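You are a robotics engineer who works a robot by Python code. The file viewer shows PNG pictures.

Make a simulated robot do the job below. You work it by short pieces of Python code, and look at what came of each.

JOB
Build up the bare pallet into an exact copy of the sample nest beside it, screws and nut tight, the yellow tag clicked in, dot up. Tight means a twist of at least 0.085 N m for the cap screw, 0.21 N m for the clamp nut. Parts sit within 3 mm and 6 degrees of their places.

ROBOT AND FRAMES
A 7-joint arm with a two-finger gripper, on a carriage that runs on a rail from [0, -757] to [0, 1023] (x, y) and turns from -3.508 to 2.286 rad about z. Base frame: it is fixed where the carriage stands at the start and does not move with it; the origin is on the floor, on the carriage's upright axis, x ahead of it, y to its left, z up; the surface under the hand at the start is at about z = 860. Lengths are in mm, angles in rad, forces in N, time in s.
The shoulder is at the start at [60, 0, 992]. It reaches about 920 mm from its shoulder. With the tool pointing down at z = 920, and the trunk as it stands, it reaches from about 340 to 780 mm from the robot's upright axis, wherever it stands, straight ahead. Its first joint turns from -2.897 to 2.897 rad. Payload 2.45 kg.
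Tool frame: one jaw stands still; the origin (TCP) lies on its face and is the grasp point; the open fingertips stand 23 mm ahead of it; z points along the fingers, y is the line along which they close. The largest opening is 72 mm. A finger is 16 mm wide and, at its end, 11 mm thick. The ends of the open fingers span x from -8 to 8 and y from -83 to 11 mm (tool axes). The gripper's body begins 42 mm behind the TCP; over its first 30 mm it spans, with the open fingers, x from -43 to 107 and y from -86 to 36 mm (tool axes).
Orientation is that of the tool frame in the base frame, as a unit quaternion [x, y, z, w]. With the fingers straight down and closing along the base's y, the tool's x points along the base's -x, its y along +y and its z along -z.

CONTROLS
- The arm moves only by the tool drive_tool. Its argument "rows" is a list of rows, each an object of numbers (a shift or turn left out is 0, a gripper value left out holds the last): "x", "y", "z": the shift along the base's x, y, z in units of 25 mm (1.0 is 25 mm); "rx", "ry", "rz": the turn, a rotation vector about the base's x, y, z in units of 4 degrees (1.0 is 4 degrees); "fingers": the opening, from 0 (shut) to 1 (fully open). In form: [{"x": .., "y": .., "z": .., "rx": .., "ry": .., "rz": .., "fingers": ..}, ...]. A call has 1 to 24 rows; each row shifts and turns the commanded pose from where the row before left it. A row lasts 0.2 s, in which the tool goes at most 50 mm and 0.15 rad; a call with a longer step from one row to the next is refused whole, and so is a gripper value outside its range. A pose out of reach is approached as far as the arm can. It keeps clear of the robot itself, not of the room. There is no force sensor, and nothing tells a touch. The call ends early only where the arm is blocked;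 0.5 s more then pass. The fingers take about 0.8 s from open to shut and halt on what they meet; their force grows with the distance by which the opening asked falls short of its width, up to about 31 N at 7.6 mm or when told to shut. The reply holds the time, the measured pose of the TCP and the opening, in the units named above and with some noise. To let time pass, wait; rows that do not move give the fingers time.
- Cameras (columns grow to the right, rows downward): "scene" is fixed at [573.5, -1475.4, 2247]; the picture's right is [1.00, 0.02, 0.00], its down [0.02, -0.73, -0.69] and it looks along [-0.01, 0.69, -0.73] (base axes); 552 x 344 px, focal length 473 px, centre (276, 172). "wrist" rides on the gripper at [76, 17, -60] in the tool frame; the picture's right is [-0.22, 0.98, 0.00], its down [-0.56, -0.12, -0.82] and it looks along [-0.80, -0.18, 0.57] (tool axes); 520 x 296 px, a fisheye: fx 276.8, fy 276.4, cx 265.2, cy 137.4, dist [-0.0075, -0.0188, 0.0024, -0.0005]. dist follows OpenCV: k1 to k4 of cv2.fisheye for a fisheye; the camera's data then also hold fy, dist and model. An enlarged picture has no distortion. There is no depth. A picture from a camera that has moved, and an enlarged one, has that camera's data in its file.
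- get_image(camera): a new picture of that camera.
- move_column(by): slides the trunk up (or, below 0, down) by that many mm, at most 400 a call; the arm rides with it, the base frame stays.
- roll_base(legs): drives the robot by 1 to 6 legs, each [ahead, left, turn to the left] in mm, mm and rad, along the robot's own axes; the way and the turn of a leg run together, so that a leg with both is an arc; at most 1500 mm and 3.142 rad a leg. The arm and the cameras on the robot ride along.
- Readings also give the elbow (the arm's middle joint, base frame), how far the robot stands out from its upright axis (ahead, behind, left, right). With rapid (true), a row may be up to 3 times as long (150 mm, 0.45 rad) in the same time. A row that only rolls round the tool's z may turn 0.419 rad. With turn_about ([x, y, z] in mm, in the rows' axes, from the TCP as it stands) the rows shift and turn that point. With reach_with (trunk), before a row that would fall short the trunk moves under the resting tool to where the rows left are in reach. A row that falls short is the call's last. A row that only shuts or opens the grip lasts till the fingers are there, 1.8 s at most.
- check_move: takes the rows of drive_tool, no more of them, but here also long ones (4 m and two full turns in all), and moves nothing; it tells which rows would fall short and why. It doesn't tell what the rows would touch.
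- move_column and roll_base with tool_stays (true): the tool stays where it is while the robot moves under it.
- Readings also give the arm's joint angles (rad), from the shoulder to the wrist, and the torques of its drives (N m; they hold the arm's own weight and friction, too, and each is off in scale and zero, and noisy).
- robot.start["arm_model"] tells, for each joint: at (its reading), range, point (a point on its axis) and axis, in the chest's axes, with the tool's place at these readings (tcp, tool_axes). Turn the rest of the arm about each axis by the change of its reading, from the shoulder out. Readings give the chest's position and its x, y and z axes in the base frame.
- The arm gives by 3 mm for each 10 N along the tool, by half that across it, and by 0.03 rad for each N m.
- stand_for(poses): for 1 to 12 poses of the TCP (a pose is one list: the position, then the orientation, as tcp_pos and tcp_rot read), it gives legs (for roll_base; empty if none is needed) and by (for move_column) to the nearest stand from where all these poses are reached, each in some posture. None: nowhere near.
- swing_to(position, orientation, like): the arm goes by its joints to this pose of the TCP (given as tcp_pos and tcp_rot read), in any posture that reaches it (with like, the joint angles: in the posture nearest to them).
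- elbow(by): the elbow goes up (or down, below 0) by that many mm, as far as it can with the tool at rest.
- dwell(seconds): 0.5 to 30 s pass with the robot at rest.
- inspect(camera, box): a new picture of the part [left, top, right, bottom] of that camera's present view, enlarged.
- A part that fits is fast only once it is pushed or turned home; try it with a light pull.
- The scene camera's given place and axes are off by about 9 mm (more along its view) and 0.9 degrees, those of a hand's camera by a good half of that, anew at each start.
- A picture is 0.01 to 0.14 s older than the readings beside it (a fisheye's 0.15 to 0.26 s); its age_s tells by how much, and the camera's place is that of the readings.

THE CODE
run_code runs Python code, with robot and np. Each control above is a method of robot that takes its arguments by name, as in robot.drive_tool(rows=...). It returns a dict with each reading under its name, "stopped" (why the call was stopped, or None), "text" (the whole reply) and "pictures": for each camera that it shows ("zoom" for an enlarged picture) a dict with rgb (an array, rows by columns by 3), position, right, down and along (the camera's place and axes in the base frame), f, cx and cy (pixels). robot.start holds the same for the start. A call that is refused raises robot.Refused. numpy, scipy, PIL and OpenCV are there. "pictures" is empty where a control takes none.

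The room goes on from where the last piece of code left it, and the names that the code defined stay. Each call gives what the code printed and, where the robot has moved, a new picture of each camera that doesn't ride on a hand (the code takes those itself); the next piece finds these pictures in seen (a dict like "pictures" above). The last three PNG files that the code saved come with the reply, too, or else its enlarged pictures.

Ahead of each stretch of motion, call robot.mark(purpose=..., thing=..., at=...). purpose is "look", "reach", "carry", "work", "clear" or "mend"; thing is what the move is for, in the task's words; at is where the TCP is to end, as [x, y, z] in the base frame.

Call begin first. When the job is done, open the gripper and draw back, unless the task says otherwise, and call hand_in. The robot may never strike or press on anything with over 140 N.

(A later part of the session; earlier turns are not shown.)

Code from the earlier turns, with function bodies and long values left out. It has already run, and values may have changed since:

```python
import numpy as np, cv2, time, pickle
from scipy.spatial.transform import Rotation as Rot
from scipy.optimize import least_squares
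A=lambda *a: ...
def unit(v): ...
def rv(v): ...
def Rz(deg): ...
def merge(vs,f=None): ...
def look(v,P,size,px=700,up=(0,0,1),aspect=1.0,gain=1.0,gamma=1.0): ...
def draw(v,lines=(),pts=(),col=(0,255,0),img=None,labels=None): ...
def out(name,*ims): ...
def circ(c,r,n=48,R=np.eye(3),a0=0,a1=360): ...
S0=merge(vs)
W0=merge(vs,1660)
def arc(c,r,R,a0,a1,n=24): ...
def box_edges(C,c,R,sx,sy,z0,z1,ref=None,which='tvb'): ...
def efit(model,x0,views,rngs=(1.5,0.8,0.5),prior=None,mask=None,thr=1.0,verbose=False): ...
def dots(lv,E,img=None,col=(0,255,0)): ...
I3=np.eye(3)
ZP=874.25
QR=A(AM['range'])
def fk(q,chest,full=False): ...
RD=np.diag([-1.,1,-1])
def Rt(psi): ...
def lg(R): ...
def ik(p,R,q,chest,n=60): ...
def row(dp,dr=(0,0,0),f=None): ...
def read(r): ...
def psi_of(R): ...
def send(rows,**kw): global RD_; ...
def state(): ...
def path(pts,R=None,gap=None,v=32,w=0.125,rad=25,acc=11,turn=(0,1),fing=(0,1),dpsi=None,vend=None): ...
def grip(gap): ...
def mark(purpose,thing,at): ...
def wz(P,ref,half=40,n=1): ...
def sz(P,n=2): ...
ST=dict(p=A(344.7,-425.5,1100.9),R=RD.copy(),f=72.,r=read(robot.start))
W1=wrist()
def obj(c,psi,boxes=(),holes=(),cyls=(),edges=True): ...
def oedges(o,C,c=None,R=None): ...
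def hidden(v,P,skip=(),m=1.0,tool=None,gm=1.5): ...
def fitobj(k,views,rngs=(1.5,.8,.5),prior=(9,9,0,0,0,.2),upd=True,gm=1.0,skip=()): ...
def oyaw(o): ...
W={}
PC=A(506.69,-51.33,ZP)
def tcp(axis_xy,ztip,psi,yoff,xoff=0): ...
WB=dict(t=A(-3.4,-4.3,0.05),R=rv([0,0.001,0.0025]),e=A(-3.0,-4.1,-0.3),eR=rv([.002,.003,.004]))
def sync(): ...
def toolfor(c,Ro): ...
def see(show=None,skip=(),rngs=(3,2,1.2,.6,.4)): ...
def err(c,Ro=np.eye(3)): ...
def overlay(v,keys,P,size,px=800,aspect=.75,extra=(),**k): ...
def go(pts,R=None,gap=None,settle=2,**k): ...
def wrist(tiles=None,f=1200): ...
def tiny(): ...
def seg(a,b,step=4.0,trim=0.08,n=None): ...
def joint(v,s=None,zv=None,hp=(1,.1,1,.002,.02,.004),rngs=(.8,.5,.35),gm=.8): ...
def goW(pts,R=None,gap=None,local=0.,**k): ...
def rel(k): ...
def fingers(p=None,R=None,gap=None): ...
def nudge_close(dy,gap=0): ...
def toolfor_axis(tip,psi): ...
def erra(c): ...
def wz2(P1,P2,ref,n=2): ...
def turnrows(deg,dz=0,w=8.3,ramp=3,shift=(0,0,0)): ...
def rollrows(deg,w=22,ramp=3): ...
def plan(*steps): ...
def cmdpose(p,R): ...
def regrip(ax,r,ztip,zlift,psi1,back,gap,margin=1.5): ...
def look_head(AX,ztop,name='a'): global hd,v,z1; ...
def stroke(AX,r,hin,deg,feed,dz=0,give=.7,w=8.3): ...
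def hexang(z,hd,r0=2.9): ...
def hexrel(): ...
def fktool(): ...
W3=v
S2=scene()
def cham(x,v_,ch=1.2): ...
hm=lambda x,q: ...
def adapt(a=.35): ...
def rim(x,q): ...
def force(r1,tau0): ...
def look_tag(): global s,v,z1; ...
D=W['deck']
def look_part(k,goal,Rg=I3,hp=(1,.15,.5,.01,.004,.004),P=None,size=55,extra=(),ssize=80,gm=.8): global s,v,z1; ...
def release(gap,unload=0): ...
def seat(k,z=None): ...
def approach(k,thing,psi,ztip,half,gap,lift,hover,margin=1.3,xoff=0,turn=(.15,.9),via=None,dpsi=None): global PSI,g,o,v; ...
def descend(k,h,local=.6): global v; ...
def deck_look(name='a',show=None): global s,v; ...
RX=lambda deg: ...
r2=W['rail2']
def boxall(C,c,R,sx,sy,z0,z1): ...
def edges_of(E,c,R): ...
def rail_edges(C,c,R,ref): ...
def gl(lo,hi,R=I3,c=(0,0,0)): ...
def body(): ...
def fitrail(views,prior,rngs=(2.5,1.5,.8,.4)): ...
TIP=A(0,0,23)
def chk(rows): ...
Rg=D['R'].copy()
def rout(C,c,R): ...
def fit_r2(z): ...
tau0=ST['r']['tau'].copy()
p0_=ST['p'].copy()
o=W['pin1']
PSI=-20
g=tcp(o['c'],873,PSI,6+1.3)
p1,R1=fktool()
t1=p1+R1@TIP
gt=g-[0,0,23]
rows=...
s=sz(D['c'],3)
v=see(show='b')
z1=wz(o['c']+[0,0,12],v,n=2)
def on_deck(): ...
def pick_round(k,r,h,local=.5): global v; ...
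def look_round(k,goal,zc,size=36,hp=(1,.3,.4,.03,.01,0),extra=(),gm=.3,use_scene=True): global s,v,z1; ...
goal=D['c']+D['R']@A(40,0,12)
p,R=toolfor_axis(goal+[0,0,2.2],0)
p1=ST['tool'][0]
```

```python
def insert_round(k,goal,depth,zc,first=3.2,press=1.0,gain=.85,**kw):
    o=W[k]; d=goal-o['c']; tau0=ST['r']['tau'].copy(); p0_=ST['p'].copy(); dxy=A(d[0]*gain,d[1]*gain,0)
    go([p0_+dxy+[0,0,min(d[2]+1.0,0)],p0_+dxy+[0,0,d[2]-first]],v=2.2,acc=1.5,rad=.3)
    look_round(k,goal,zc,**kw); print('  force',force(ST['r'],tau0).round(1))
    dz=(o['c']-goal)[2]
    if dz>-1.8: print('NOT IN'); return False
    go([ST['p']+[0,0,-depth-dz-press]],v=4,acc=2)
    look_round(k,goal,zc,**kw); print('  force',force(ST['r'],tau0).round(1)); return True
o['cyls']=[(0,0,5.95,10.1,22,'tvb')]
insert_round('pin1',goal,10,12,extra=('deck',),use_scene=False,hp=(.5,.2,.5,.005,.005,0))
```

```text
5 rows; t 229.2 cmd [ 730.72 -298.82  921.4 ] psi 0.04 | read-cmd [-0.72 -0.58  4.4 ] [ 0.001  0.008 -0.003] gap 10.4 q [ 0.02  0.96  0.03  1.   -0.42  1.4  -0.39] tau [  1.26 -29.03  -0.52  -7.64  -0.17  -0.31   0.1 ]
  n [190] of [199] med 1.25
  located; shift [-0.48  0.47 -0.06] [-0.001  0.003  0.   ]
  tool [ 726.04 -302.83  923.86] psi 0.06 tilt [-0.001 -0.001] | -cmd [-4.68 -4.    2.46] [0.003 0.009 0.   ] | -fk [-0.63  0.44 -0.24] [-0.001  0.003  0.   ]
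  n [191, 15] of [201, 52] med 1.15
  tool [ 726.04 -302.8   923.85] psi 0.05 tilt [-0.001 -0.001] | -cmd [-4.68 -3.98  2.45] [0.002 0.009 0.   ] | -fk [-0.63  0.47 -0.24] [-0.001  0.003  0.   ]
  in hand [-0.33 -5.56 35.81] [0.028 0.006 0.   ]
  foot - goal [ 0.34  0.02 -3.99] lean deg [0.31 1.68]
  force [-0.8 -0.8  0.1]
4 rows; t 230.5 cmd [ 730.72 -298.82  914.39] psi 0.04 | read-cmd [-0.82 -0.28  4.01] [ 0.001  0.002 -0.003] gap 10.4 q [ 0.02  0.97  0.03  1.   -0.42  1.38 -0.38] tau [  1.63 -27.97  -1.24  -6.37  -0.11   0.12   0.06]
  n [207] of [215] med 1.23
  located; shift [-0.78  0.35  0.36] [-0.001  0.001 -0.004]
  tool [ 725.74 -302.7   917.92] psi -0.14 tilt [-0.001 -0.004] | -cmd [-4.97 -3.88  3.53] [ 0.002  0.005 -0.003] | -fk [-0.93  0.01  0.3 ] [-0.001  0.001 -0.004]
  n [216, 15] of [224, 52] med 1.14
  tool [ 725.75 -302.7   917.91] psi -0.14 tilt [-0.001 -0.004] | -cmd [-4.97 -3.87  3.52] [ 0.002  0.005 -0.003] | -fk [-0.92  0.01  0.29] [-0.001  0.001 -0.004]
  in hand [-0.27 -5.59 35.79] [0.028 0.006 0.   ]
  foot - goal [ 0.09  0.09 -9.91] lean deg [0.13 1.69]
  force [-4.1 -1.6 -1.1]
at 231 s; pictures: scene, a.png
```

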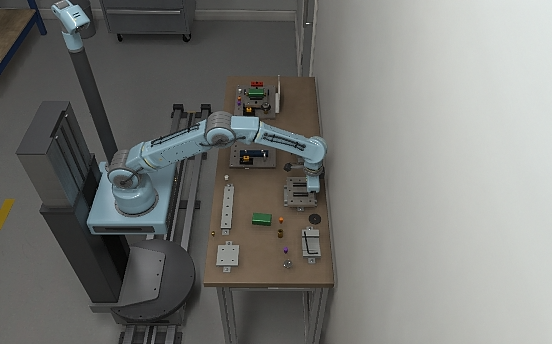

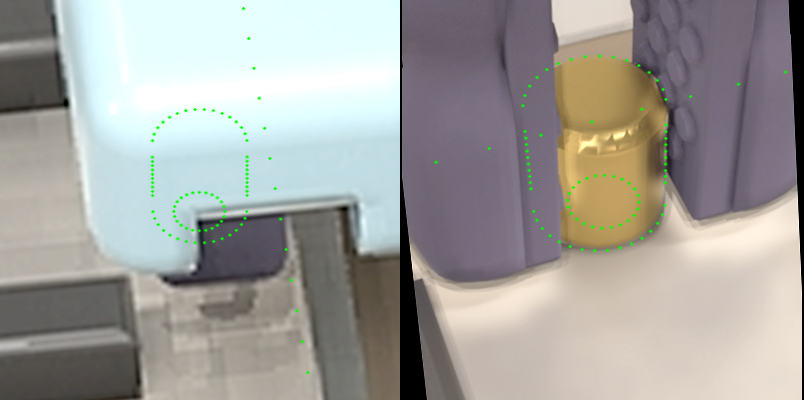

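```python
# stand: base plate and ribs from the two start views
xb=efit(lambda x,q:[seg([x[0],-345,x[1]],[x[0],-277,x[1]]),seg([x[0],-345,860],[x[0],-277,860])],[626,863],[W0,W1,W3],(4,2,1,.5),mask=lambda q,P,uv:np.ones(len(P),bool)); print('base front, top',xb)
RIB=[]
for y in(-345.3,-277.3):
    xr=efit(lambda x,q:[seg([x[0],x[1]+s_*x[2]/2,865],[x[0],x[1]+s_*x[2]/2,879]) for s_ in(-1,1)]+[seg([x[0],x[1]-3,880],[x[0],x[1]+3,880])],[629,y,8],[W0,W1] if y>-300 else [W0,W3],(3,2,1,.5)); print('rib',xr); RIB.append(xr)
W['stand']=obj([686.8,-311.3,860],0,[(0,0,2*(686.8-xb[0]),92,0,xb[1]-860,'')]+[(0,r_[1]+311.3,2*(686.8-r_[0]),r_[2],0,20,'') for r_ in RIB])
W['key']=obj([717,-530,860],0,[(0,0,64,150,0,26,'')])
out('a',overlay(W0,[],[630,-311,870],120,800,.45,extra=[e for b in W['stand']['boxes'] for e in box_edges(W0.C,W['stand']['c']+[b[0],b[1],0],I3,*b[2:6])]))
def bpts(lo,hi,n=5):
    g_=np.stack(np.meshgrid(*[np.linspace(a,b,n) for a,b in zip(lo,hi)]),-1).reshape(-1,3); return g_
def hand_pts(gap):
    sp=unit(np.random.RandomState(0).randn(300,3))
    return dict(fix=np.vstack([bpts([-8,0,8],[8,11,23]),bpts([-8,0,-42],[8,15,5])]),mov=np.vstack([bpts([-8,-gap-11,8],[8,-gap,23]),bpts([-8,-gap-15,-42],[8,-gap,5])]),
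      block=np.vstack([bpts([-21,-80,-72],[21,28,-42]),bpts([-43,-16,-72],[-21,16,-42])]),ring=np.vstack([circ([0,0,z_],36) for z_ in(-70,-85)]+[circ([0,0,z_],40) for z_ in(-105,-130)]),
      cam=np.vstack([bpts([76,8,-88],[107,36,-56]),bpts([35,5,-85],[80,28,-70])]),wrist=sp*56+[0,0,-181.6])
def sdf(P,skip=()):
    best=np.full(len(P),1e3); who=np.array(['']*len(P),object)
    L=[('table',A(572,-113,830),I3,A(-214,-569,-30),A(214,569,30)),('wall',A(900,0,1000),I3,A(-108,-2e3,-1e3),A(100,2e3,1e3))]
    for k,o_ in W.items():
        if k in skip: continue
        for b in list(o_['boxes'])+[(x,y,2*r,2*r,z0,z1) for (x,y,r,z0,z1,_) in o_['cyls']]: L.append((k,o_['c'],o_['R'],A(b[0]-b[2]/2,b[1]-b[3]/2,b[4]),A(b[0]+b[2]/2,b[1]+b[3]/2,b[5])))
    for k,c,R,lo,hi in L:
        q=(P-c)@R; d=np.maximum(lo-q,q-hi); sd=np.linalg.norm(np.maximum(d,0),axis=1)+np.minimum(d.max(1),0); m=sd<best; best[m]=sd[m]; who[m]=k
    return best,who
def clear(poses,gap,skip=()):
    res={}
    for n,P in hand_pts(gap).items():
        for i,(p,R) in enumerate(poses):
            b,w=sdf(P@R.T+p,skip); j=b.argmin()
            if n not in res or b[j]<res[n][0]: res[n]=(round(float(b[j]),1),w[j],i)
    print('  clearance',res)
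def poses_of(rows,p=None,R=None):
    p=ST['p'].copy() if p is None else p; R=ST['R'].copy() if R is None else R; L=[]
    for w in rows:
        p=p+25*A(w['x'],w['y'],w['z']); R=rv(np.radians(4*A(w['rx'],w['ry'],w['rz'])))@R; L.append((p+WB['e'],WB['eR']@R))
    return L
RYd=lambda deg: rv([0,np.radians(deg),0])
def Rh(th,yaw=0): return Rz(yaw)@RYd(-(90-th))@Rt(90)
DG,OFF,TH=17.5,9,17
edge=D['c']+D['R']@A(-50,OFF,0); Rg_=Rh(TH,oyaw(D))
pin=edge-[0,0,1.2]-Rg_@A(0,0,23-DG)
print('tcp inserted',pin); clear([(pin,Rg_)],32,skip=('deck',))
for th in(2,4):
  for z_ in(894,896):
    e2=PC+[-50,OFF,z_-ZP]; pp=e2-Rh(th)@A(0,0,23-DG); print(th,z_,pp,end=''); clear([(pp,Rh(th))],12)
q=ST['r']['q']; ch=A(0,-295,992)
for a in np.linspace(0,1,12): q,e=ik(ST['p']*(1-a)+(pin+[-30,0,40])*a,Rz(90*a)@rv(lg(Rz(-90)@Rg_@RD.T)*a)@RD,q,ch)
q,e=ik(pin,Rg_,q,ch); print(q.round(2),e)
for a in np.linspace(0,1,12): q,e=ik((pin+[0,0,60])*(1-a)+(pp+[0,0,40])*a,Rh(TH*(1-a)+3*a),q,ch)
q,e=ik(pp,Rh(2),q,ch); print(q.round(2),e)
```

```text
base front, top [630.996 860.003]
rib [ 626.226 -347.134    6.988]
rib [ 626.2   -276.52     9.468]
tcp inserted [ 630.77  -299.858  880.448]
  clearance {'fix': (3.2, 'stand', 0), 'mov': (2.7, 'rail1', 0), 'block': (6.0, 'table', 0), 'ring': (6.5, 'table', 0), 'cam': (2.4, 'table', 0), 'wrist': (11.4, 'lg', 0)}
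2 894 [451.193 -42.33  894.192]  clearance {'fix': (4.8, 'pal', 0), 'mov': (27.2, 'rB', 0), 'block': (1.6, 'pal', 0), 'ring': (0.7, 'table', 0), 'cam': (0.2, 'table', 0), 'wrist': (44.0, 'table', 0)}
2 896 [451.193 -42.33  896.192]  clearance {'fix': (6.8, 'pal', 0), 'mov': (28.4, 'rB', 0), 'block': (1.6, 'pal', 0), 'ring': (2.7, 'table', 0), 'cam': (2.2, 'table', 0), 'wrist': (44.4, 'table', 0)}
4 894 [451.203 -42.33  894.384]  clearance {'fix': (4.8, 'pal', 0), 'mov': (26.9, 'rB', 0), 'block': (2.5, 'pal', 0), 'ring': (3.4, 'table', 0), 'cam': (2.4, 'table', 0), 'wrist': (46.0, 'table', 0)}
4 896 [451.203 -42.33  896.384]  clearance {'fix': (6.8, 'pal', 0), 'mov': (28.0, 'rB', 0), 'block': (2.5, 'pal', 0), 'ring': (5.4, 'table', 0), 'cam': (4.4, 'table', 0), 'wrist': (46.6, 'table', 0)}
[-0.86  1.42 -1.26  2.21  0.28 -1.5   0.17] 0.00043504978121678437
[-1.86  1.64 -1.3   2.41  0.55 -0.68  0.01] 0.00012028939178943073
at 231 s; pictures: a.png
```

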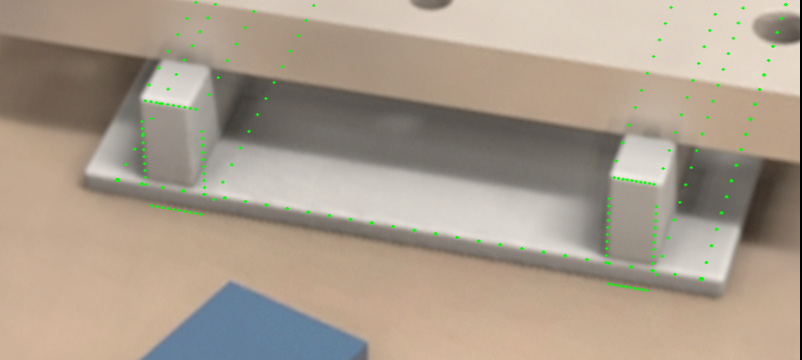

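```python
W['stand']['boxes']=[(0,0,123.6,94,0,3,''),(0,34.8,121.2,8,0,20,''),(0,-35.5,121.2,8,0,20,'')]
def ik3(p,R,q,ch,q3=0):
    q=A(q).copy(); q[2]=q3; idx=[0,1,3,4,5,6]
    def f(y):
        qq=q.copy(); qq[idx]=y; p1,R1=fk(qq,ch); return np.r_[p1-p,300*lg(R1@R.T)]
    so=least_squares(f,q[idx].clip(QR[idx,0]+1e-3,QR[idx,1]-1e-3),bounds=(QR[idx,0],QR[idx,1])); q[idx]=so.x; return q,so.cost
pre=pin+[-30,0,25]
for nm,p_,R_ in(('pre',pre,Rg_),('pin',pin,Rg_),('place',pp,Rh(3))):
    for q3 in(0,-.4,.4):
        S_=[]
        for q5,q6,q7 in((0,-1,-1.5),(2.5,1,1),(-2.5,1,1),(0,-1,1.5),(1.5,1,-2.5),(-1.5,1,0)):
            q,c_=ik3(p_-WB['t'],R_,A(0,.8,0,2,q5,q6,q7),ch,q3)
            if c_<.01 and not any(np.abs(q-s_).max()<.05 for s_ in S_): S_.append(q)
        print(nm,q3,[s_.round(2).tolist() for s_ in S_])
p1=ST['p']; 
rows=path([p1+[0,1,4],p1+[0,1,40],pre+[20,0,45]-WB['e'],pre-WB['e']],WB['eR'].T@Rg_,gap=32,fing=(.2,1),turn=(.15,.92),dpsi=90,w=.135)
print(len(rows)); chk(rows); clear(poses_of(rows)[3:],32)
```

```text
pre 0 [[0.0, 0.71, 0.0, 2.31, 0.38, -1.36, -1.19], [0.0, 0.71, 0.0, 2.31, 2.75, 1.36, 1.19]]
pre -0.4 [[-0.32, 0.75, -0.4, 2.31, 0.32, -1.37, -0.89], [-0.32, 0.75, -0.4, 2.31, 2.69, 1.37, 1.47]]
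pre 0.4 [[0.32, 0.75, 0.4, 2.31, 0.44, -1.37, -1.47], [0.32, 0.75, 0.4, 2.31, 2.81, 1.37, 0.9]]
pin 0 [[0.0, 0.79, 0.0, 2.2, 0.37, -1.33, -1.2], [0.0, 0.8, 0.0, 2.2, 2.76, 1.33, 1.2]]
pin -0.4 [[-0.32, 0.84, -0.4, 2.2, 0.32, -1.34, -0.88], [-0.32, 0.84, -0.4, 2.2, 2.71, 1.34, 1.51]]
pin 0.4 [[0.32, 0.84, 0.4, 2.2, 0.42, -1.34, -1.51], [0.32, 0.84, 0.4, 2.2, 2.81, 1.34, 0.88]]
place 0 [[-0.88, 0.85, 0.0, 2.39, 1.5, -1.93, -0.87]]
place -0.4 [[-1.22, 0.9, -0.4, 2.39, 1.38, -1.59, -0.82], [-1.22, 0.9, -0.4, 2.39, -2.71, 1.59, 1.37]]
place 0.4 [[-0.54, 0.9, 0.4, 2.39, 1.64, -2.29, -0.87]]
28
check: every row is in reach
  clearance {'fix': (13.6, 'deck', 22), 'mov': (21.2, 'rail2', 0), 'block': (24.7, 'wall', 0), 'ring': (28.3, 'wall', 0), 'cam': (5.2, 'green', 24), 'wrist': (12.7, 'wall', 0)}
at 231 s; pictures: scene
```

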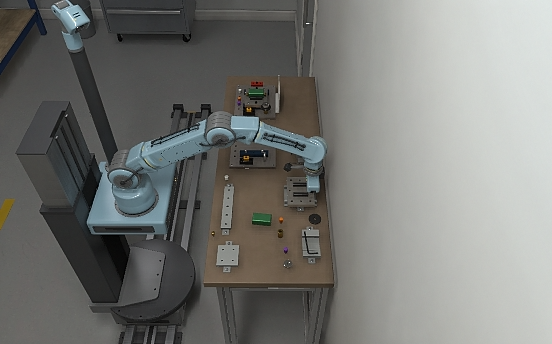

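```python
hi=pin+[-25,0,70]
qa,_=ik(ST['p']+[0,1,55],ST['R'],ST['r']['q'],ch); qb,c_=ik3(hi-WB['t'],Rg_,A(0,.7,0,2.3,.38,-1.36,-1.19),ch,0); print(qa.round(2),qb.round(2))
PS=[fk(qa+(qb-qa)*a,ch) for a in np.linspace(0,1,21)]; PS=[(p+WB['t'],R) for p,R in PS]
print(np.array([p for p,R in PS])[::2].round(0)); clear(PS,32)
```

```text
[ 0.01  0.93  0.02  0.93 -0.46  1.52 -0.44] [ 0.    0.59  0.    2.3   0.32 -1.2  -1.24]
[[ 727. -303.  969.]
 [ 733. -305.  949.]
 [ 736. -305.  933.]
 [ 736. -303.  920.]
 [ 732. -301.  912.]
 [ 723. -300.  908.]
 [ 710. -299.  908.]
 [ 691. -299.  913.]
 [ 668. -300.  922.]
 [ 639. -300.  935.]
 [ 606. -300.  950.]]
  clearance {'fix': (-6.0, 'deck', 13), 'mov': (10.6, 'pin1', 13), 'block': (14.7, 'rail1', 12), 'ring': (26.3, 'wall', 0), 'cam': (15.6, 'deck', 11), 'wrist': (11.2, 'wall', 0)}
at 231 s; pictures: none, as the robot has not moved
```

```python
for mid,Rm in((A(600,-300,1000),Rt(40)),(A(600,-300,990),RYd(-20)@Rt(50)),(A(620,-300,1010),RYd(-15)@Rt(45))):
    q=ST['r']['q']
    for a in np.linspace(0,1,8): q,e=ik(ST['p']*(1-a)+mid*a,rv(lg(Rm@RD.T)*a)@RD,q,ch)
    PS=[fk(q+(qb-q)*a,ch) for a in np.linspace(0,1,21)]; PS=[(p+WB['t'],R) for p,R in PS]
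    print(q.round(2),np.array([p for p,R in PS])[::4].round(0).tolist()); clear(PS,32)
```

```text
[ 0.16  0.56  0.22  1.57 -0.47  1.21 -0.93] [[596.0, -305.0, 1000.0], [619.0, -297.0, 959.0], [634.0, -290.0, 934.0], [638.0, -289.0, 926.0], [629.0, -294.0, 932.0], [606.0, -300.0, 950.0]]
  clearance {'fix': (7.5, 'rail1', 12), 'mov': (24.8, 'rail1', 10), 'block': (63.9, 'deck', 13), 'ring': (75.9, 'table', 18), 'cam': (33.1, 'green', 16), 'wrist': (75.6, 'lg', 20)}
[ 0.22  0.45  0.28  1.84 -0.41  0.61 -0.82] [[596.0, -305.0, 990.0], [612.0, -293.0, 965.0], [622.0, -286.0, 950.0], [625.0, -287.0, 943.0], [620.0, -292.0, 944.0], [606.0, -300.0, 950.0]]
  clearance {'fix': (26.4, 'deck', 12), 'mov': (46.0, 'rail1', 10), 'block': (74.1, 'table', 17), 'ring': (76.5, 'table', 20), 'cam': (38.1, 'green', 16), 'wrist': (75.6, 'lg', 20)}
[ 0.19  0.49  0.26  1.68 -0.41  0.85 -0.86] [[616.0, -305.0, 1010.0], [632.0, -294.0, 976.0], [641.0, -288.0, 954.0], [639.0, -288.0, 943.0], [628.0, -293.0, 943.0], [606.0, -300.0, 950.0]]
  clearance {'fix': (18.0, 'rail1', 12), 'mov': (46.9, 'rail1', 11), 'block': (70.5, 'deck', 14), 'ring': (76.5, 'table', 20), 'cam': (38.1, 'green', 17), 'wrist': (75.6, 'lg', 20)}
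at 231 s; pictures: none, as the robot has not moved
```

```python
W['pin1']['c']=goal-[0,0,10]; W['pin1']['R']=I3.copy(); W['pin1']['cyls']=[(0,0,5.95,10.1,22,'tv')]
mark('clear','brass pin',ST['tool'][0]+[0,1.2,30])
release(18,.8)
mark('reach','deck plate',pin)
p1=ST['p'].copy()
go([p1+[0,1.2,4],p1+[0,1.2,45],A(600,-300,990)],RYd(-20)@Rt(50),gap=32,fing=(.25,1),turn=(.2,1),dpsi=50,settle=0,w=.135,acc=9)
tb=hi-WB['t']; Rb=WB['R'].T@Rg_
r=robot.swing_to(position=tb.tolist(),orientation=Rot.from_matrix(Rb).as_quat().tolist(),like=qb.tolist())
ST['r']=read(r); ST['raw']=r; ST['p']=tb.copy(); ST['R']=Rb.copy(); print(r['stopped']); state()
WB['e']=WB['t'].copy(); WB['eR']=WB['R'].copy()
rows=[row([0,0,50]),row(pp-hi,lg(Rh(3)@Rg_.T)),row([0,0,-50])]
print(robot.check_move(rows=rows)['text'])
tiny()
```

```text
t 231.2 cmd [ 730.72 -298.82  915.19] psi 0.04 | read-cmd [-1.02 -0.68  3.11] [ 0.001  0.002 -0.003] gap 18.5 q [ 0.02  0.97  0.03  1.   -0.42  1.38 -0.38] tau [  0.87 -29.7   -0.56  -7.52  -0.29  -0.08   0.2 ]
13 rows; t 234.3 cmd [ 600. -300.  990.] psi 51.74 | read-cmd [ 1.4 -1.4  3.3] [-0.004  0.003 -0.004] gap 32.5 q [ 0.22  0.45  0.26  1.83 -0.4   0.63 -0.84] tau [  0.59 -20.58   1.3   -7.02  -0.24  -0.53   0.09]
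None
t 237.9 cmd [ 609.7  -294.37  950.65] psi 90.11 | read-cmd [-0.   -1.13  0.65] [ 0.004  0.003 -0.   ] gap 32.5 q [-0.02  0.59 -0.03  2.3   0.32 -1.19 -1.22] tau [  0.91 -20.19  -0.76  -4.05   0.05  -0.92  -0.09]
every row is in reach
at 238 s; pictures: scene, a.png
```

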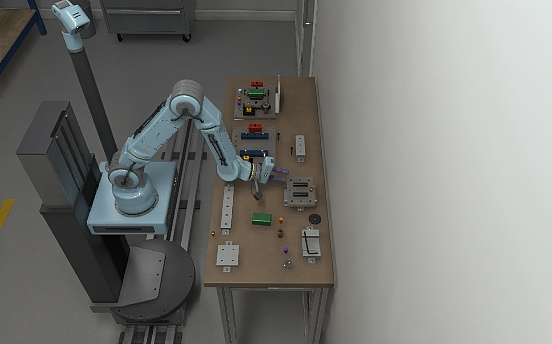

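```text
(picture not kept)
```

```python
ST['tool']=fktool(); s=sz(D['c'],3); fitobj('deck',[s],prior=(2,2,0,0,0,.05)); on_deck(); W['pin1']['c']=D['c']+D['R']@A(40,0,2)
DG,OFF=16.5,7.5
edge=D['c']+D['R']@A(-50,OFF,0); Rg_=Rh(TH,oyaw(D)); pin=edge-[0,0,1.0]-Rg_@A(0,0,23-DG); pre=pin+[-22,0,3.5]
rows=path([pre+[0,0,25]-WB['e'],pre-WB['e']],WB['eR'].T@Rg_,gap=25,v=14,acc=3.5,dpsi=0)
clear(poses_of(rows),25)
send(rows+[row([0,0,0])]*4); state()
v=see(show='b'); p,R=ST['tool']; print('tool - pre',(p-pre).round(2),np.degrees(lg(R@Rg_.T)).round(2))
s=merge([sz(p+[d,-30,0],2) for d in(-10,-130)]); s.R=S0.R; s.C=S0.C
lv=look(s,p+[-70,-25,20],300,1000,aspect=.65,gain=1.3,gamma=.8)
out('a',draw(lv,fingers()+[l@R.T+p for l in gl([76,8,-88],[107,36,-56])+gl([-21,-80,-72],[21,28,-42])]))
```

```text
n [378] of [378] med 0.26
  fit deck moved [1.15 0.14 0.  ] [0.   0.   0.16] -> [ 687.22 -308.46  880.04] yaw 0.42
  clearance {'fix': (4.2, 'stand', 8), 'mov': (9.6, 'deck', 8), 'block': (9.9, 'table', 8), 'ring': (10.5, 'table', 8), 'cam': (-0.2, 'green', 8), 'wrist': (9.6, 'lg', 8)}
t 240.6 cmd [ 612.88 -295.89  884.65] psi 90.27 | read-cmd [-0.48 -0.01 -0.25] [ 0.004 -0.005 -0.003] gap 25.2 q [-0.    0.77 -0.02  2.28  0.39 -1.4  -1.16] tau [  0.78 -22.15  -0.73  -2.86   0.02  -0.9    0.06]
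  n [86] of [270] med 0.63
  located; shift [ 0.9  -0.02  0.53] [-0.004  0.003 -0.003]
  tool [ 609.81 -301.6   885.6 ] psi 90.02 tilt [ 0.001 -1.274] | -cmd [-3.08 -5.71  0.95] [ 0.002  0.001 -0.004] | -fk [ 1.14 -0.21  0.1 ] [-0.004  0.003 -0.003]
tool - pre [ 0.86 -0.22  1.16] [ 0.    0.02 -0.4 ]
at 241 s; pictures: scene, b.png, a.png
```

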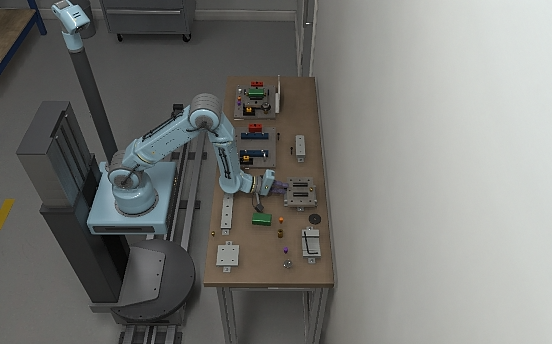

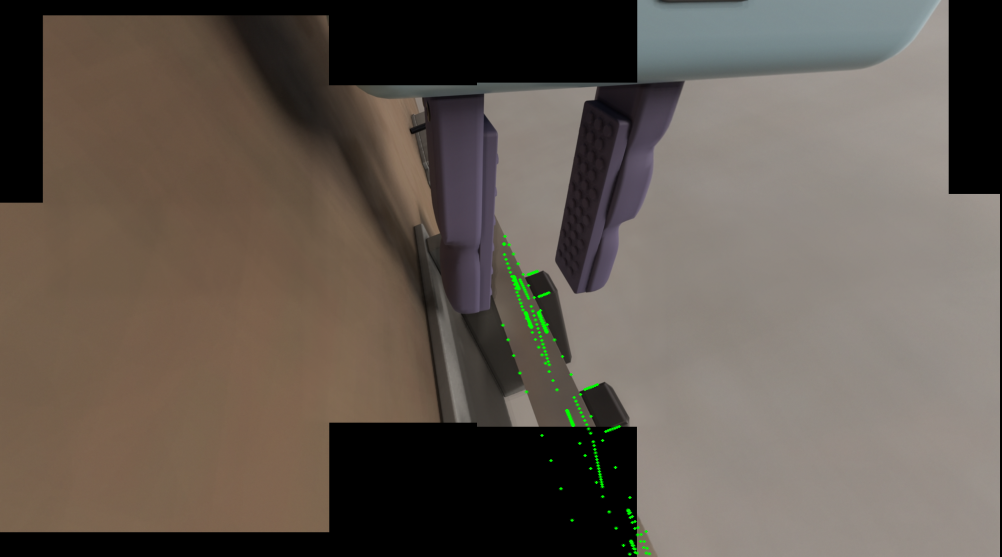

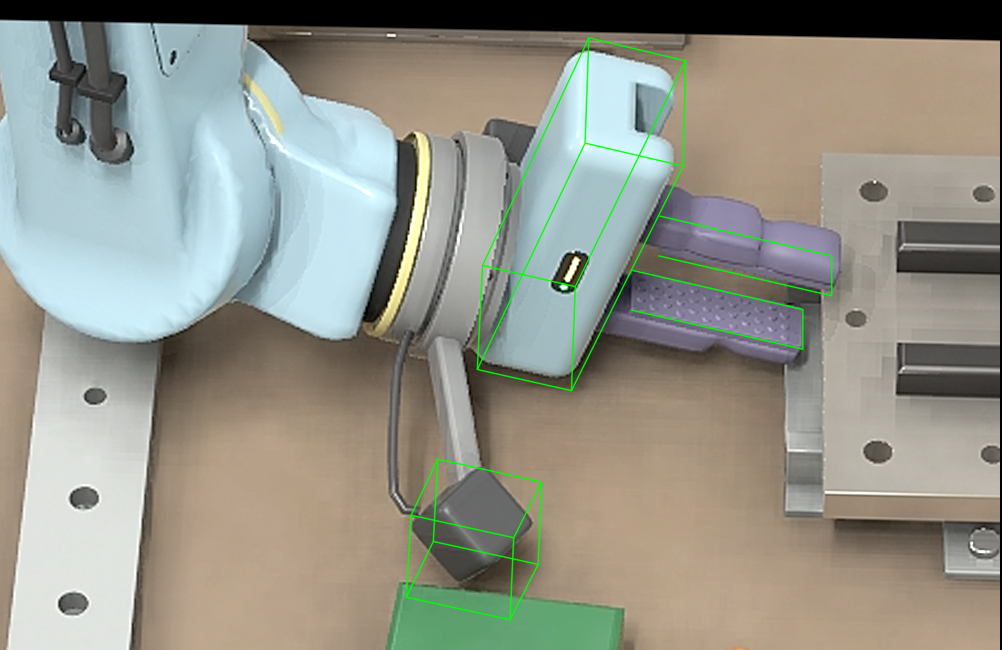

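```python
gm_=lambda x,q:cham(np.r_[x,66.5,35.2,860,886.3],q,1.5)
print('green',efit(gm_,[544.2,-429.8,-5.9],[sz(W['green']['c'],3)],(2,1,.6)),efit(gm_,[544.2,-429.8,-5.9],[S2],(2,1,.6)))
def sidemod(C=None):
    f=lambda a,b:seg(D['c']+D['R']@A(a),D['c']+D['R']@A(b))
    return [f([-50,a,z_],[-50,a+20,z_]) for a in(-60,-40,-20,0,20) for z_ in(0,12)]
z1=wz2(edge+[0,-25,3],edge+[0,5,3],v,1)
ex=sidemod()+[seg([625,-340,z_],[625,-270,z_]) for z_ in(860,863)]
out('a',overlay(z1,['rail1','rail2'],edge+[-3,-8,2],62,900,.8,extra=ex,gain=1.3,gamma=1))
```

```text
green [ 544.379 -429.838   -6.255] [ 544.28  -429.78    -6.239]
at 241 s; pictures: a.png
```

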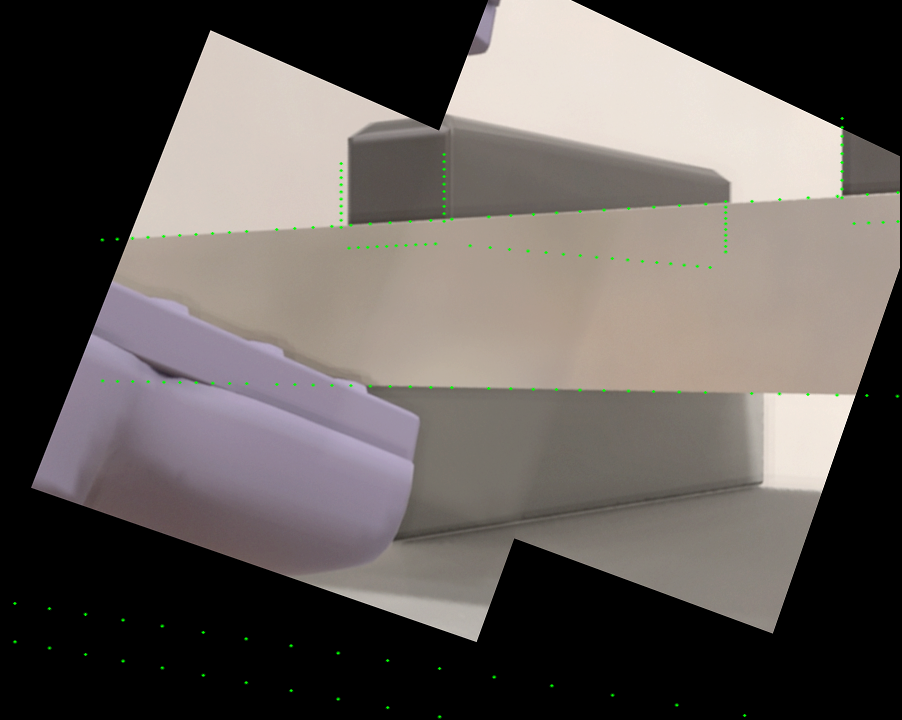

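```python
tau0=ST['r']['tau'].copy()
goW([pin+[-15,0,.3],pin+[0,0,0]],Rg_,local=.7,v=5,acc=2,rad=3,dpsi=0,settle=3)
Dc0=D['c'].copy()
def look_side(name='a'):
    global v,s,z1
    s=sz(D['c'],3); ST['tool']=fktool()
    fitobj('deck',[s],prior=(3,2,0,0,0,.05),rngs=(3,1.5,.8,.5)); on_deck()
    v=see(rngs=(1.5,.8,.4),skip=('rail1','rail2')); p,R=ST['tool']; e_=D['c']+D['R']@A(-50,OFF,0); print('  edge in tool',((e_-p)@R).round(2),'force',force(ST['r'],tau0).round(1))
    z1=wz2(e_+[5,-15,3],e_+[0,5,3],v,1)
    out(name,overlay(z1,[],e_+[0,-6,3],55,600,.8,extra=sidemod(),gain=1.3,gamma=1),draw(lv:=look(s,D['c']+[-35,0,12],150,600,aspect=.8),fingers(),img=dots(lv,oedges(D,s.C))))
Dh=D['holes']; D['holes']=[h for h in Dh if h[0]!=40]
look_side()
```

```text
7 rows; t 242.7 cmd [ 634.28 -295.74  880.34] psi 90.55 | read-cmd [-1.48 -0.66  1.36] [ 0.003 -0.005  0.001] gap 25.2 q [-0.01  0.79 -0.03  2.21  0.36 -1.35 -1.17] tau [  0.86 -20.98  -0.65  -2.85  -0.04  -0.66   0.12]
  n [340] of [354] med 0.22
  fit deck moved [0.02 0.   0.  ] [ 0.    0.   -0.03] -> [ 687.24 -308.46  880.04] yaw 0.40
  n [55] of [185] med 0.66
  located; shift [ 0.09 -0.48  0.09] [-0.003  0.002 -0.003]
  tool [ 629.89 -301.95  881.08] psi 90.53 tilt [ 0.011 -1.278] | -cmd [-4.39 -6.21  0.74] [ 0.001 -0.003 -0.   ] | -fk [ 0.32 -0.66 -0.2 ] [-0.003  0.002 -0.003]
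  edge in tool [-0.57 -1.12  7.29] force [ 1.6 -0.  -2.3]
at 243 s; pictures: scene, a.png
```

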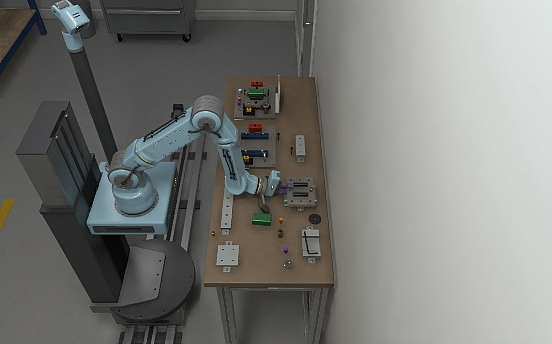

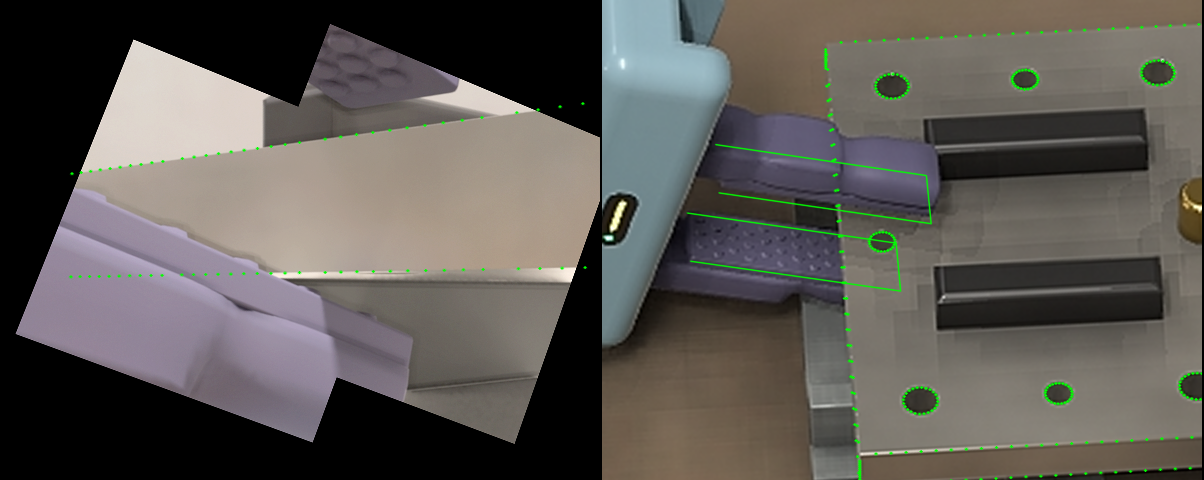

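```python
mark('carry','deck plate',PC+[-56,OFF,21])
pt=A(0,0,7.0); c0=ST['p']+ST['R']@pt; ph=np.radians(12.3)
pts=[c0+[0,0,1.1]]+[c0+[100*(1-np.cos(a)),0,1.1+100*np.sin(a)] for a in(ph/2,ph)]
Rn=rv(ST['R'][:,0]*0)@RYd(-(TH-12.3))@ST['R']
rows=path(pts,Rn,pt=pt,v=5,acc=2,rad=4,dpsi=0,turn=(.1,1))
clear(poses_of(rows),25,skip=('deck','rail1','rail2','pin1','stand'))
send(rows+[row([0,0,0])]*3); state()
Dflat=(D['c'].copy(),D['R'].copy()); far=D['c']+D['R']@A(50,0,0); D['R']=D['R']@RYd(12.3); D['c']=far-D['R']@A(50,0,0)
s=sz(D['c'],3); ST['tool']=fktool()
def tiltfit():
    c0,R0=D['c'].copy(),D['R'].copy(); f0=c0+R0@A(50,0,0)
    def pose(x):
        R=Rz(x[2])@R0@RYd(x[3]); return f0+[x[0],x[1],0]-R@A(50,0,0),R
    x=efit(lambda x,q:oedges(D,q.C,*pose(x)),np.zeros(4),[s],(3,1.5,.8,.5),prior=[5,3,2,3],mask=lambda w,P,uv:~hidden(w,P,skip=('deck','rail1','rail2','pin1','stand')),verbose=True); print(x.round(2))
    D['c'],D['R']=pose(x); on_deck(); W['pin1']['c']=D['c']+D['R']@A(40,0,2); W['pin1']['R']=D['R'].copy()
tiltfit(); p,R=fktool(); e_=D['c']+D['R']@A(-50,OFF,0); print('edge in tool',((e_-p)@R).round(2),np.degrees(lg(R.T@D['R']@Rh(0))).round(2),force(ST['r'],tau0).round(1))
v=wrist(); z1=wz2(e_+[5,-15,3],e_+[0,5,3],v,1)
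out('a',overlay(z1,[],e_+[0,-6,3],55,600,.8,extra=sidemod(),gain=1.3,gamma=1),draw(lv:=look(s,D['c']+[-15,0,12],170,600,aspect=.8),fingers(),img=dots(lv,oedges(D,s.C))))
```

```text
clearance {'fix': (4.0, 'table', 0), 'mov': (38.5, 'table', 0), 'block': (6.8, 'table', 0), 'ring': (7.3, 'table', 0), 'cam': (1.7, 'green', 0), 'wrist': (12.0, 'lg', 0)}
t 244.8 cmd [ 636.43 -295.74  902.18] psi 90.54 | read-cmd [-0.93 -0.66 -0.88] [-0.002  0.003  0.001] gap 25.2 q [-0.01  0.78 -0.02  2.21  0.39 -1.43 -1.14] tau [  1.09 -23.49  -0.85  -4.17  -0.01  -1.22   0.01]
  n [335] of [354] med 0.19
[ 1.24 -0.   -0.26 -0.97]
edge in tool [1.28 0.56 8.16] [0.93 0.69 0.18] [ 2.2 -0.4  2. ]
at 245 s; pictures: scene, a.png
```

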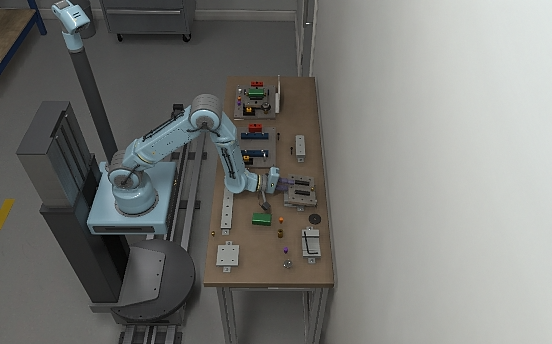

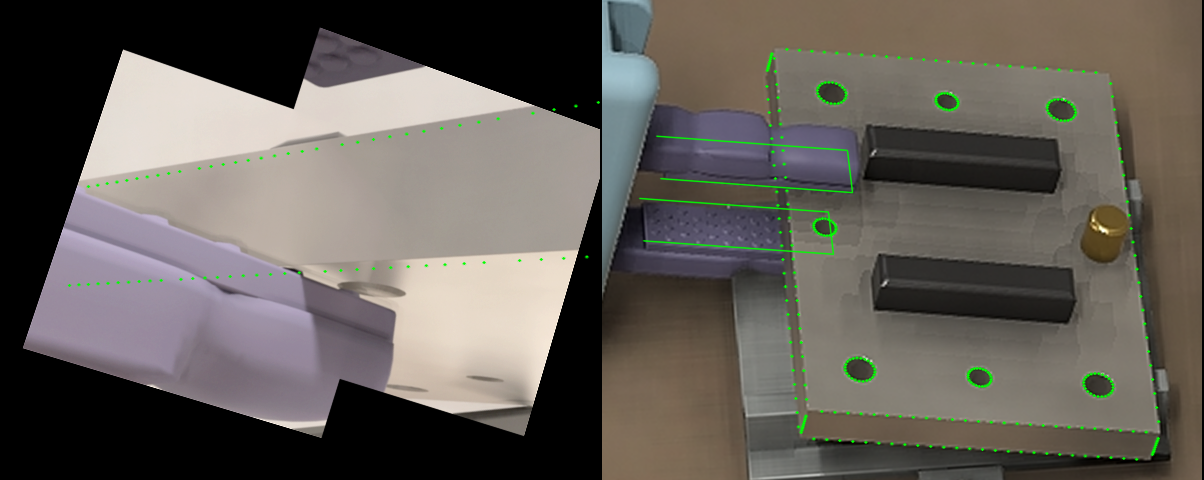

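```python
grip(0); assert 10<ST['r']['gap']<13
p,R=fktool(); ST['tool']=(p,R); Rd=R@Rh(0).T
ST['held']='deck'; ST['hand']=(A(1.0,-.3,8.0)+Rh(0).T@A(50,-OFF,0),Rh(0).T.copy()); sync()
rows=path([ST['p']+[0,0,7]],RYd(-2.5)@ST['R'],v=3,acc=1.5,dpsi=0)
send(rows+[row([0,0,0])]*4); state(); print(force(ST['r'],tau0).round(1))
def deck_side(name='a',ssize=170,hp=(2,.3,2,.03,.02,.02),rngs=(3,1.5,.8,.5)):
    """deck pose from the scene view of its top and the wrist view of its edge and underside"""
    global v,s,z1
    ST['tool']=fktool(); sync(); s=sz(D['c'],3); v=wrist(); p,R=ST['tool']; c0,R0=ST['hand']
    e_=D['c']+D['R']@A(-50,OFF,0); z1=wz2(e_+[15,-15,0],e_+[0,5,3],v,1)
    def m(x,w):
        c=p+R@(c0+x[:3]); Ro=R@rv(x[3:6])@R0
        if w is s: return oedges(D,w.C,c+x[6:9],Ro)
        f=lambda a,b:seg(c+Ro@A(a),c+Ro@A(b))
        return [f([-50,a,z_],[-50,a+12,z_]) for a in(-30,-18) for z_ in(0,12)]+[arc(c+Ro@A(x_,y_,0),r_,Ro,0,360,24) for x_,y_,r_ in((-18,-24.5,2.75),(-18,24.5,2.75),(18,24.5,2.75),(0,52,3.3),(34,52,4.25))]
    x=efit(m,np.zeros(9),[s,v],rngs,prior=list(hp)+[.6]*3,mask=lambda w,P,uv:~hidden(w,P,skip=('deck','rail1','rail2','pin1','stand')),verbose=True,thr=.5)
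    ST['hand']=(c0+x[:3],rv(x[3:6])@R0); ST['tool']=(p+x[6:9],R); sync(); on_deck(); W['pin1']['c']=D['c']+D['R']@A(40,0,2); W['pin1']['R']=D['R'].copy()
    print('  in hand',ST['hand'][0].round(2),np.degrees(lg(ST['hand'][1]@Rh(0))).round(2),'tool-fk',x[6:9].round(2),'deck',D['c'].round(2),np.degrees(lg(D['R'])).round(2))
    out(name,overlay(v,[],D['c']+D['R']@A(-25,5,0),120,750,.6,extra=m(x,v),gain=1.5,gamma=.8),overlay(s,['deck'],D['c']+[-10,0,8],ssize,560,.8))
deck_side()
```

```text
t 245.8 cmd [ 636.43 -295.74  902.18] psi 90.54 | read-cmd [-0.03 -0.16 -0.18] [ 0.002 -0.005  0.003] gap 12.1 q [-0.    0.78 -0.02  2.21  0.39 -1.43 -1.14] tau [  1.69 -21.54  -0.04  -3.33   0.11  -0.99   0.08]
t 247.7 cmd [ 636.43 -295.74  909.18] psi 90.53 | read-cmd [-0.73  0.44  0.52] [-0.001  0.005  0.   ] gap 11.6 q [ 0.01  0.77  0.    2.22  0.41 -1.48 -1.14] tau [  1.31 -25.11   0.    -4.93  -0.02  -1.98   0.04]
[2.2 0.1 5. ]
  n [324, 86] of [354, 160] med 0.35
  in hand [ 8.12 -0.   57.86] [0.01 0.59 0.14] tool-fk [ 0.19 -0.91 -1.4 ] deck [ 689.31 -308.13  899.55] [ 0.02 10.01  0.19]
at 248 s; pictures: scene, a.png
```

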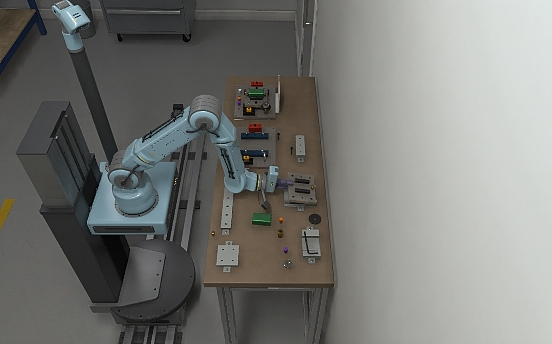

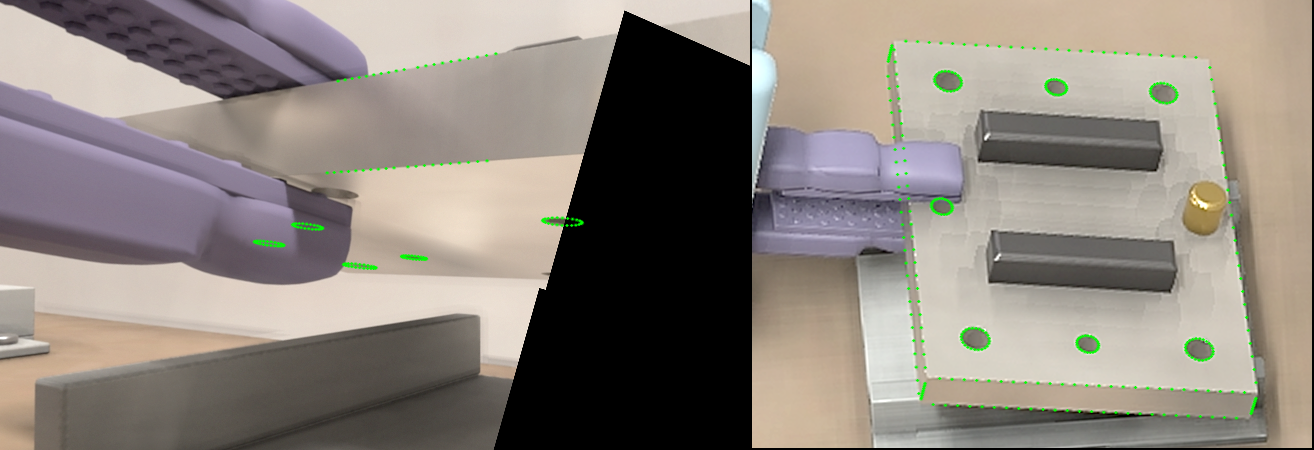

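```python
WB['e']=A(-4.0,-5.7,.2); WB['eR']=rv([.001,.002,.001])
for k in('scrA','scrB'): W[k]['cyls']=[(0,0,4.96,33.1,38.8,'tvb'),(0,0,2.9,1.5,16,'v'),(0,0,2.9,16,31,'v')]
goal=PC+[0,0,16]; Rg=RYd(2.0)
p,R=toolfor(goal+[0,0,11+2.5+1.2],Rg); p1=ST['tool'][0]
mark('carry','deck plate',toolfor(goal+[0,0,4],Rg)[0])
rows=path([q-WB['e'] for q in(A(p1[0]-5,p1[1],966),A(p[0],p[1],966),p)],WB['eR'].T@R,v=24,acc=4,rad=30,dpsi=0,turn=(.02,.6))
PS=poses_of(rows); SK=('deck','rail1','rail2','pin1'); clear(PS,12,skip=SK)
DP=bpts([-50,-68,0],[50,68,0],28)[::28]; DP=np.array([[x,y,0] for x in np.linspace(-50,50,26) for y in np.linspace(-68,68,35)])
print([ (round(float(b.min()),1),w[b.argmin()]) for b,w in[sdf((DP@ST['hand'][1].T+ST['hand'][0])@R_.T+p_,SK) for p_,R_ in PS]])
print(len(rows)); chk(rows)
```

```text
clearance {'fix': (17.5, 'pal', 22), 'mov': (36.4, 'pal', 22), 'block': (7.3, 'pal', 22), 'ring': (13.4, 'table', 22), 'cam': (6.2, 'green', 0), 'wrist': (19.0, 'lg', 0)}
[(13.9, 'stand'), (20.8, 'stand'), (31.7, 'stand'), (46.7, 'stand'), (62.2, 'wall'), (71.0, 'stand'), (72.8, 'stand'), (69.1, 'pal'), (54.0, 'pal'), (46.4, 'pal'), (45.1, 'pal'), (44.7, 'pal'), (44.4, 'pal'), (44.0, 'pal'), (43.5, 'pal'), (43.1, 'pal'), (42.4, 'pal'), (35.3, 'pal'), (22.5, 'pal'), (14.3, 'pal'), (12.2, 'pal'), (5.4, 'pal'), (2.4, 'pal')]
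23
check: every row is in reach
at 248 s; pictures: scene
```

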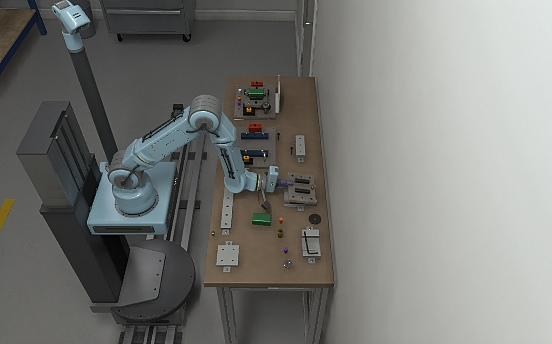

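```python
p=p+[0,0,1.5]
rows=path([q-WB['e'] for q in(A(p1[0]-5,p1[1],960),A(p[0],p[1],960),p)],WB['eR'].T@R,v=24,acc=4,rad=30,dpsi=0,turn=(.02,.6))
send(rows+[row([0,0,0])]*4); state()
deck_side(rngs=(4,2.5,1.5,.8,.5)); err(goal)
k=1000/v.img.shape[1]; out('b',cv2.resize(v.img,None,fx=k,fy=k,interpolation=cv2.INTER_AREA).transpose(1,0,2)[:,::-1][:,:])
```

```text
t 253.2 cmd [452.78 -38.11 908.26] psi 90.53 | read-cmd [-1.48 -3.09 -0.56] [ 0.    -0.    -0.004] gap 11.6 q [-0.7   0.83  0.2   2.42  1.57 -2.12 -0.87] tau [  1.26 -23.54  -0.8   -1.83   0.1   -1.64  -0.06]
  n [294, 86] of [318, 160] med 0.42
  in hand [ 8.04  0.08 57.97] [-0.15  0.5   0.15] tool-fk [ 0.09 -0.89 -1.28] deck [506.7  -52.77 906.52] [ 0.11  2.02 -0.02]
  part - goal [ 0.01 -1.44 16.27] rot deg [ 0.11  2.02 -0.02]
at 253 s; pictures: scene, a.png, b.png
```

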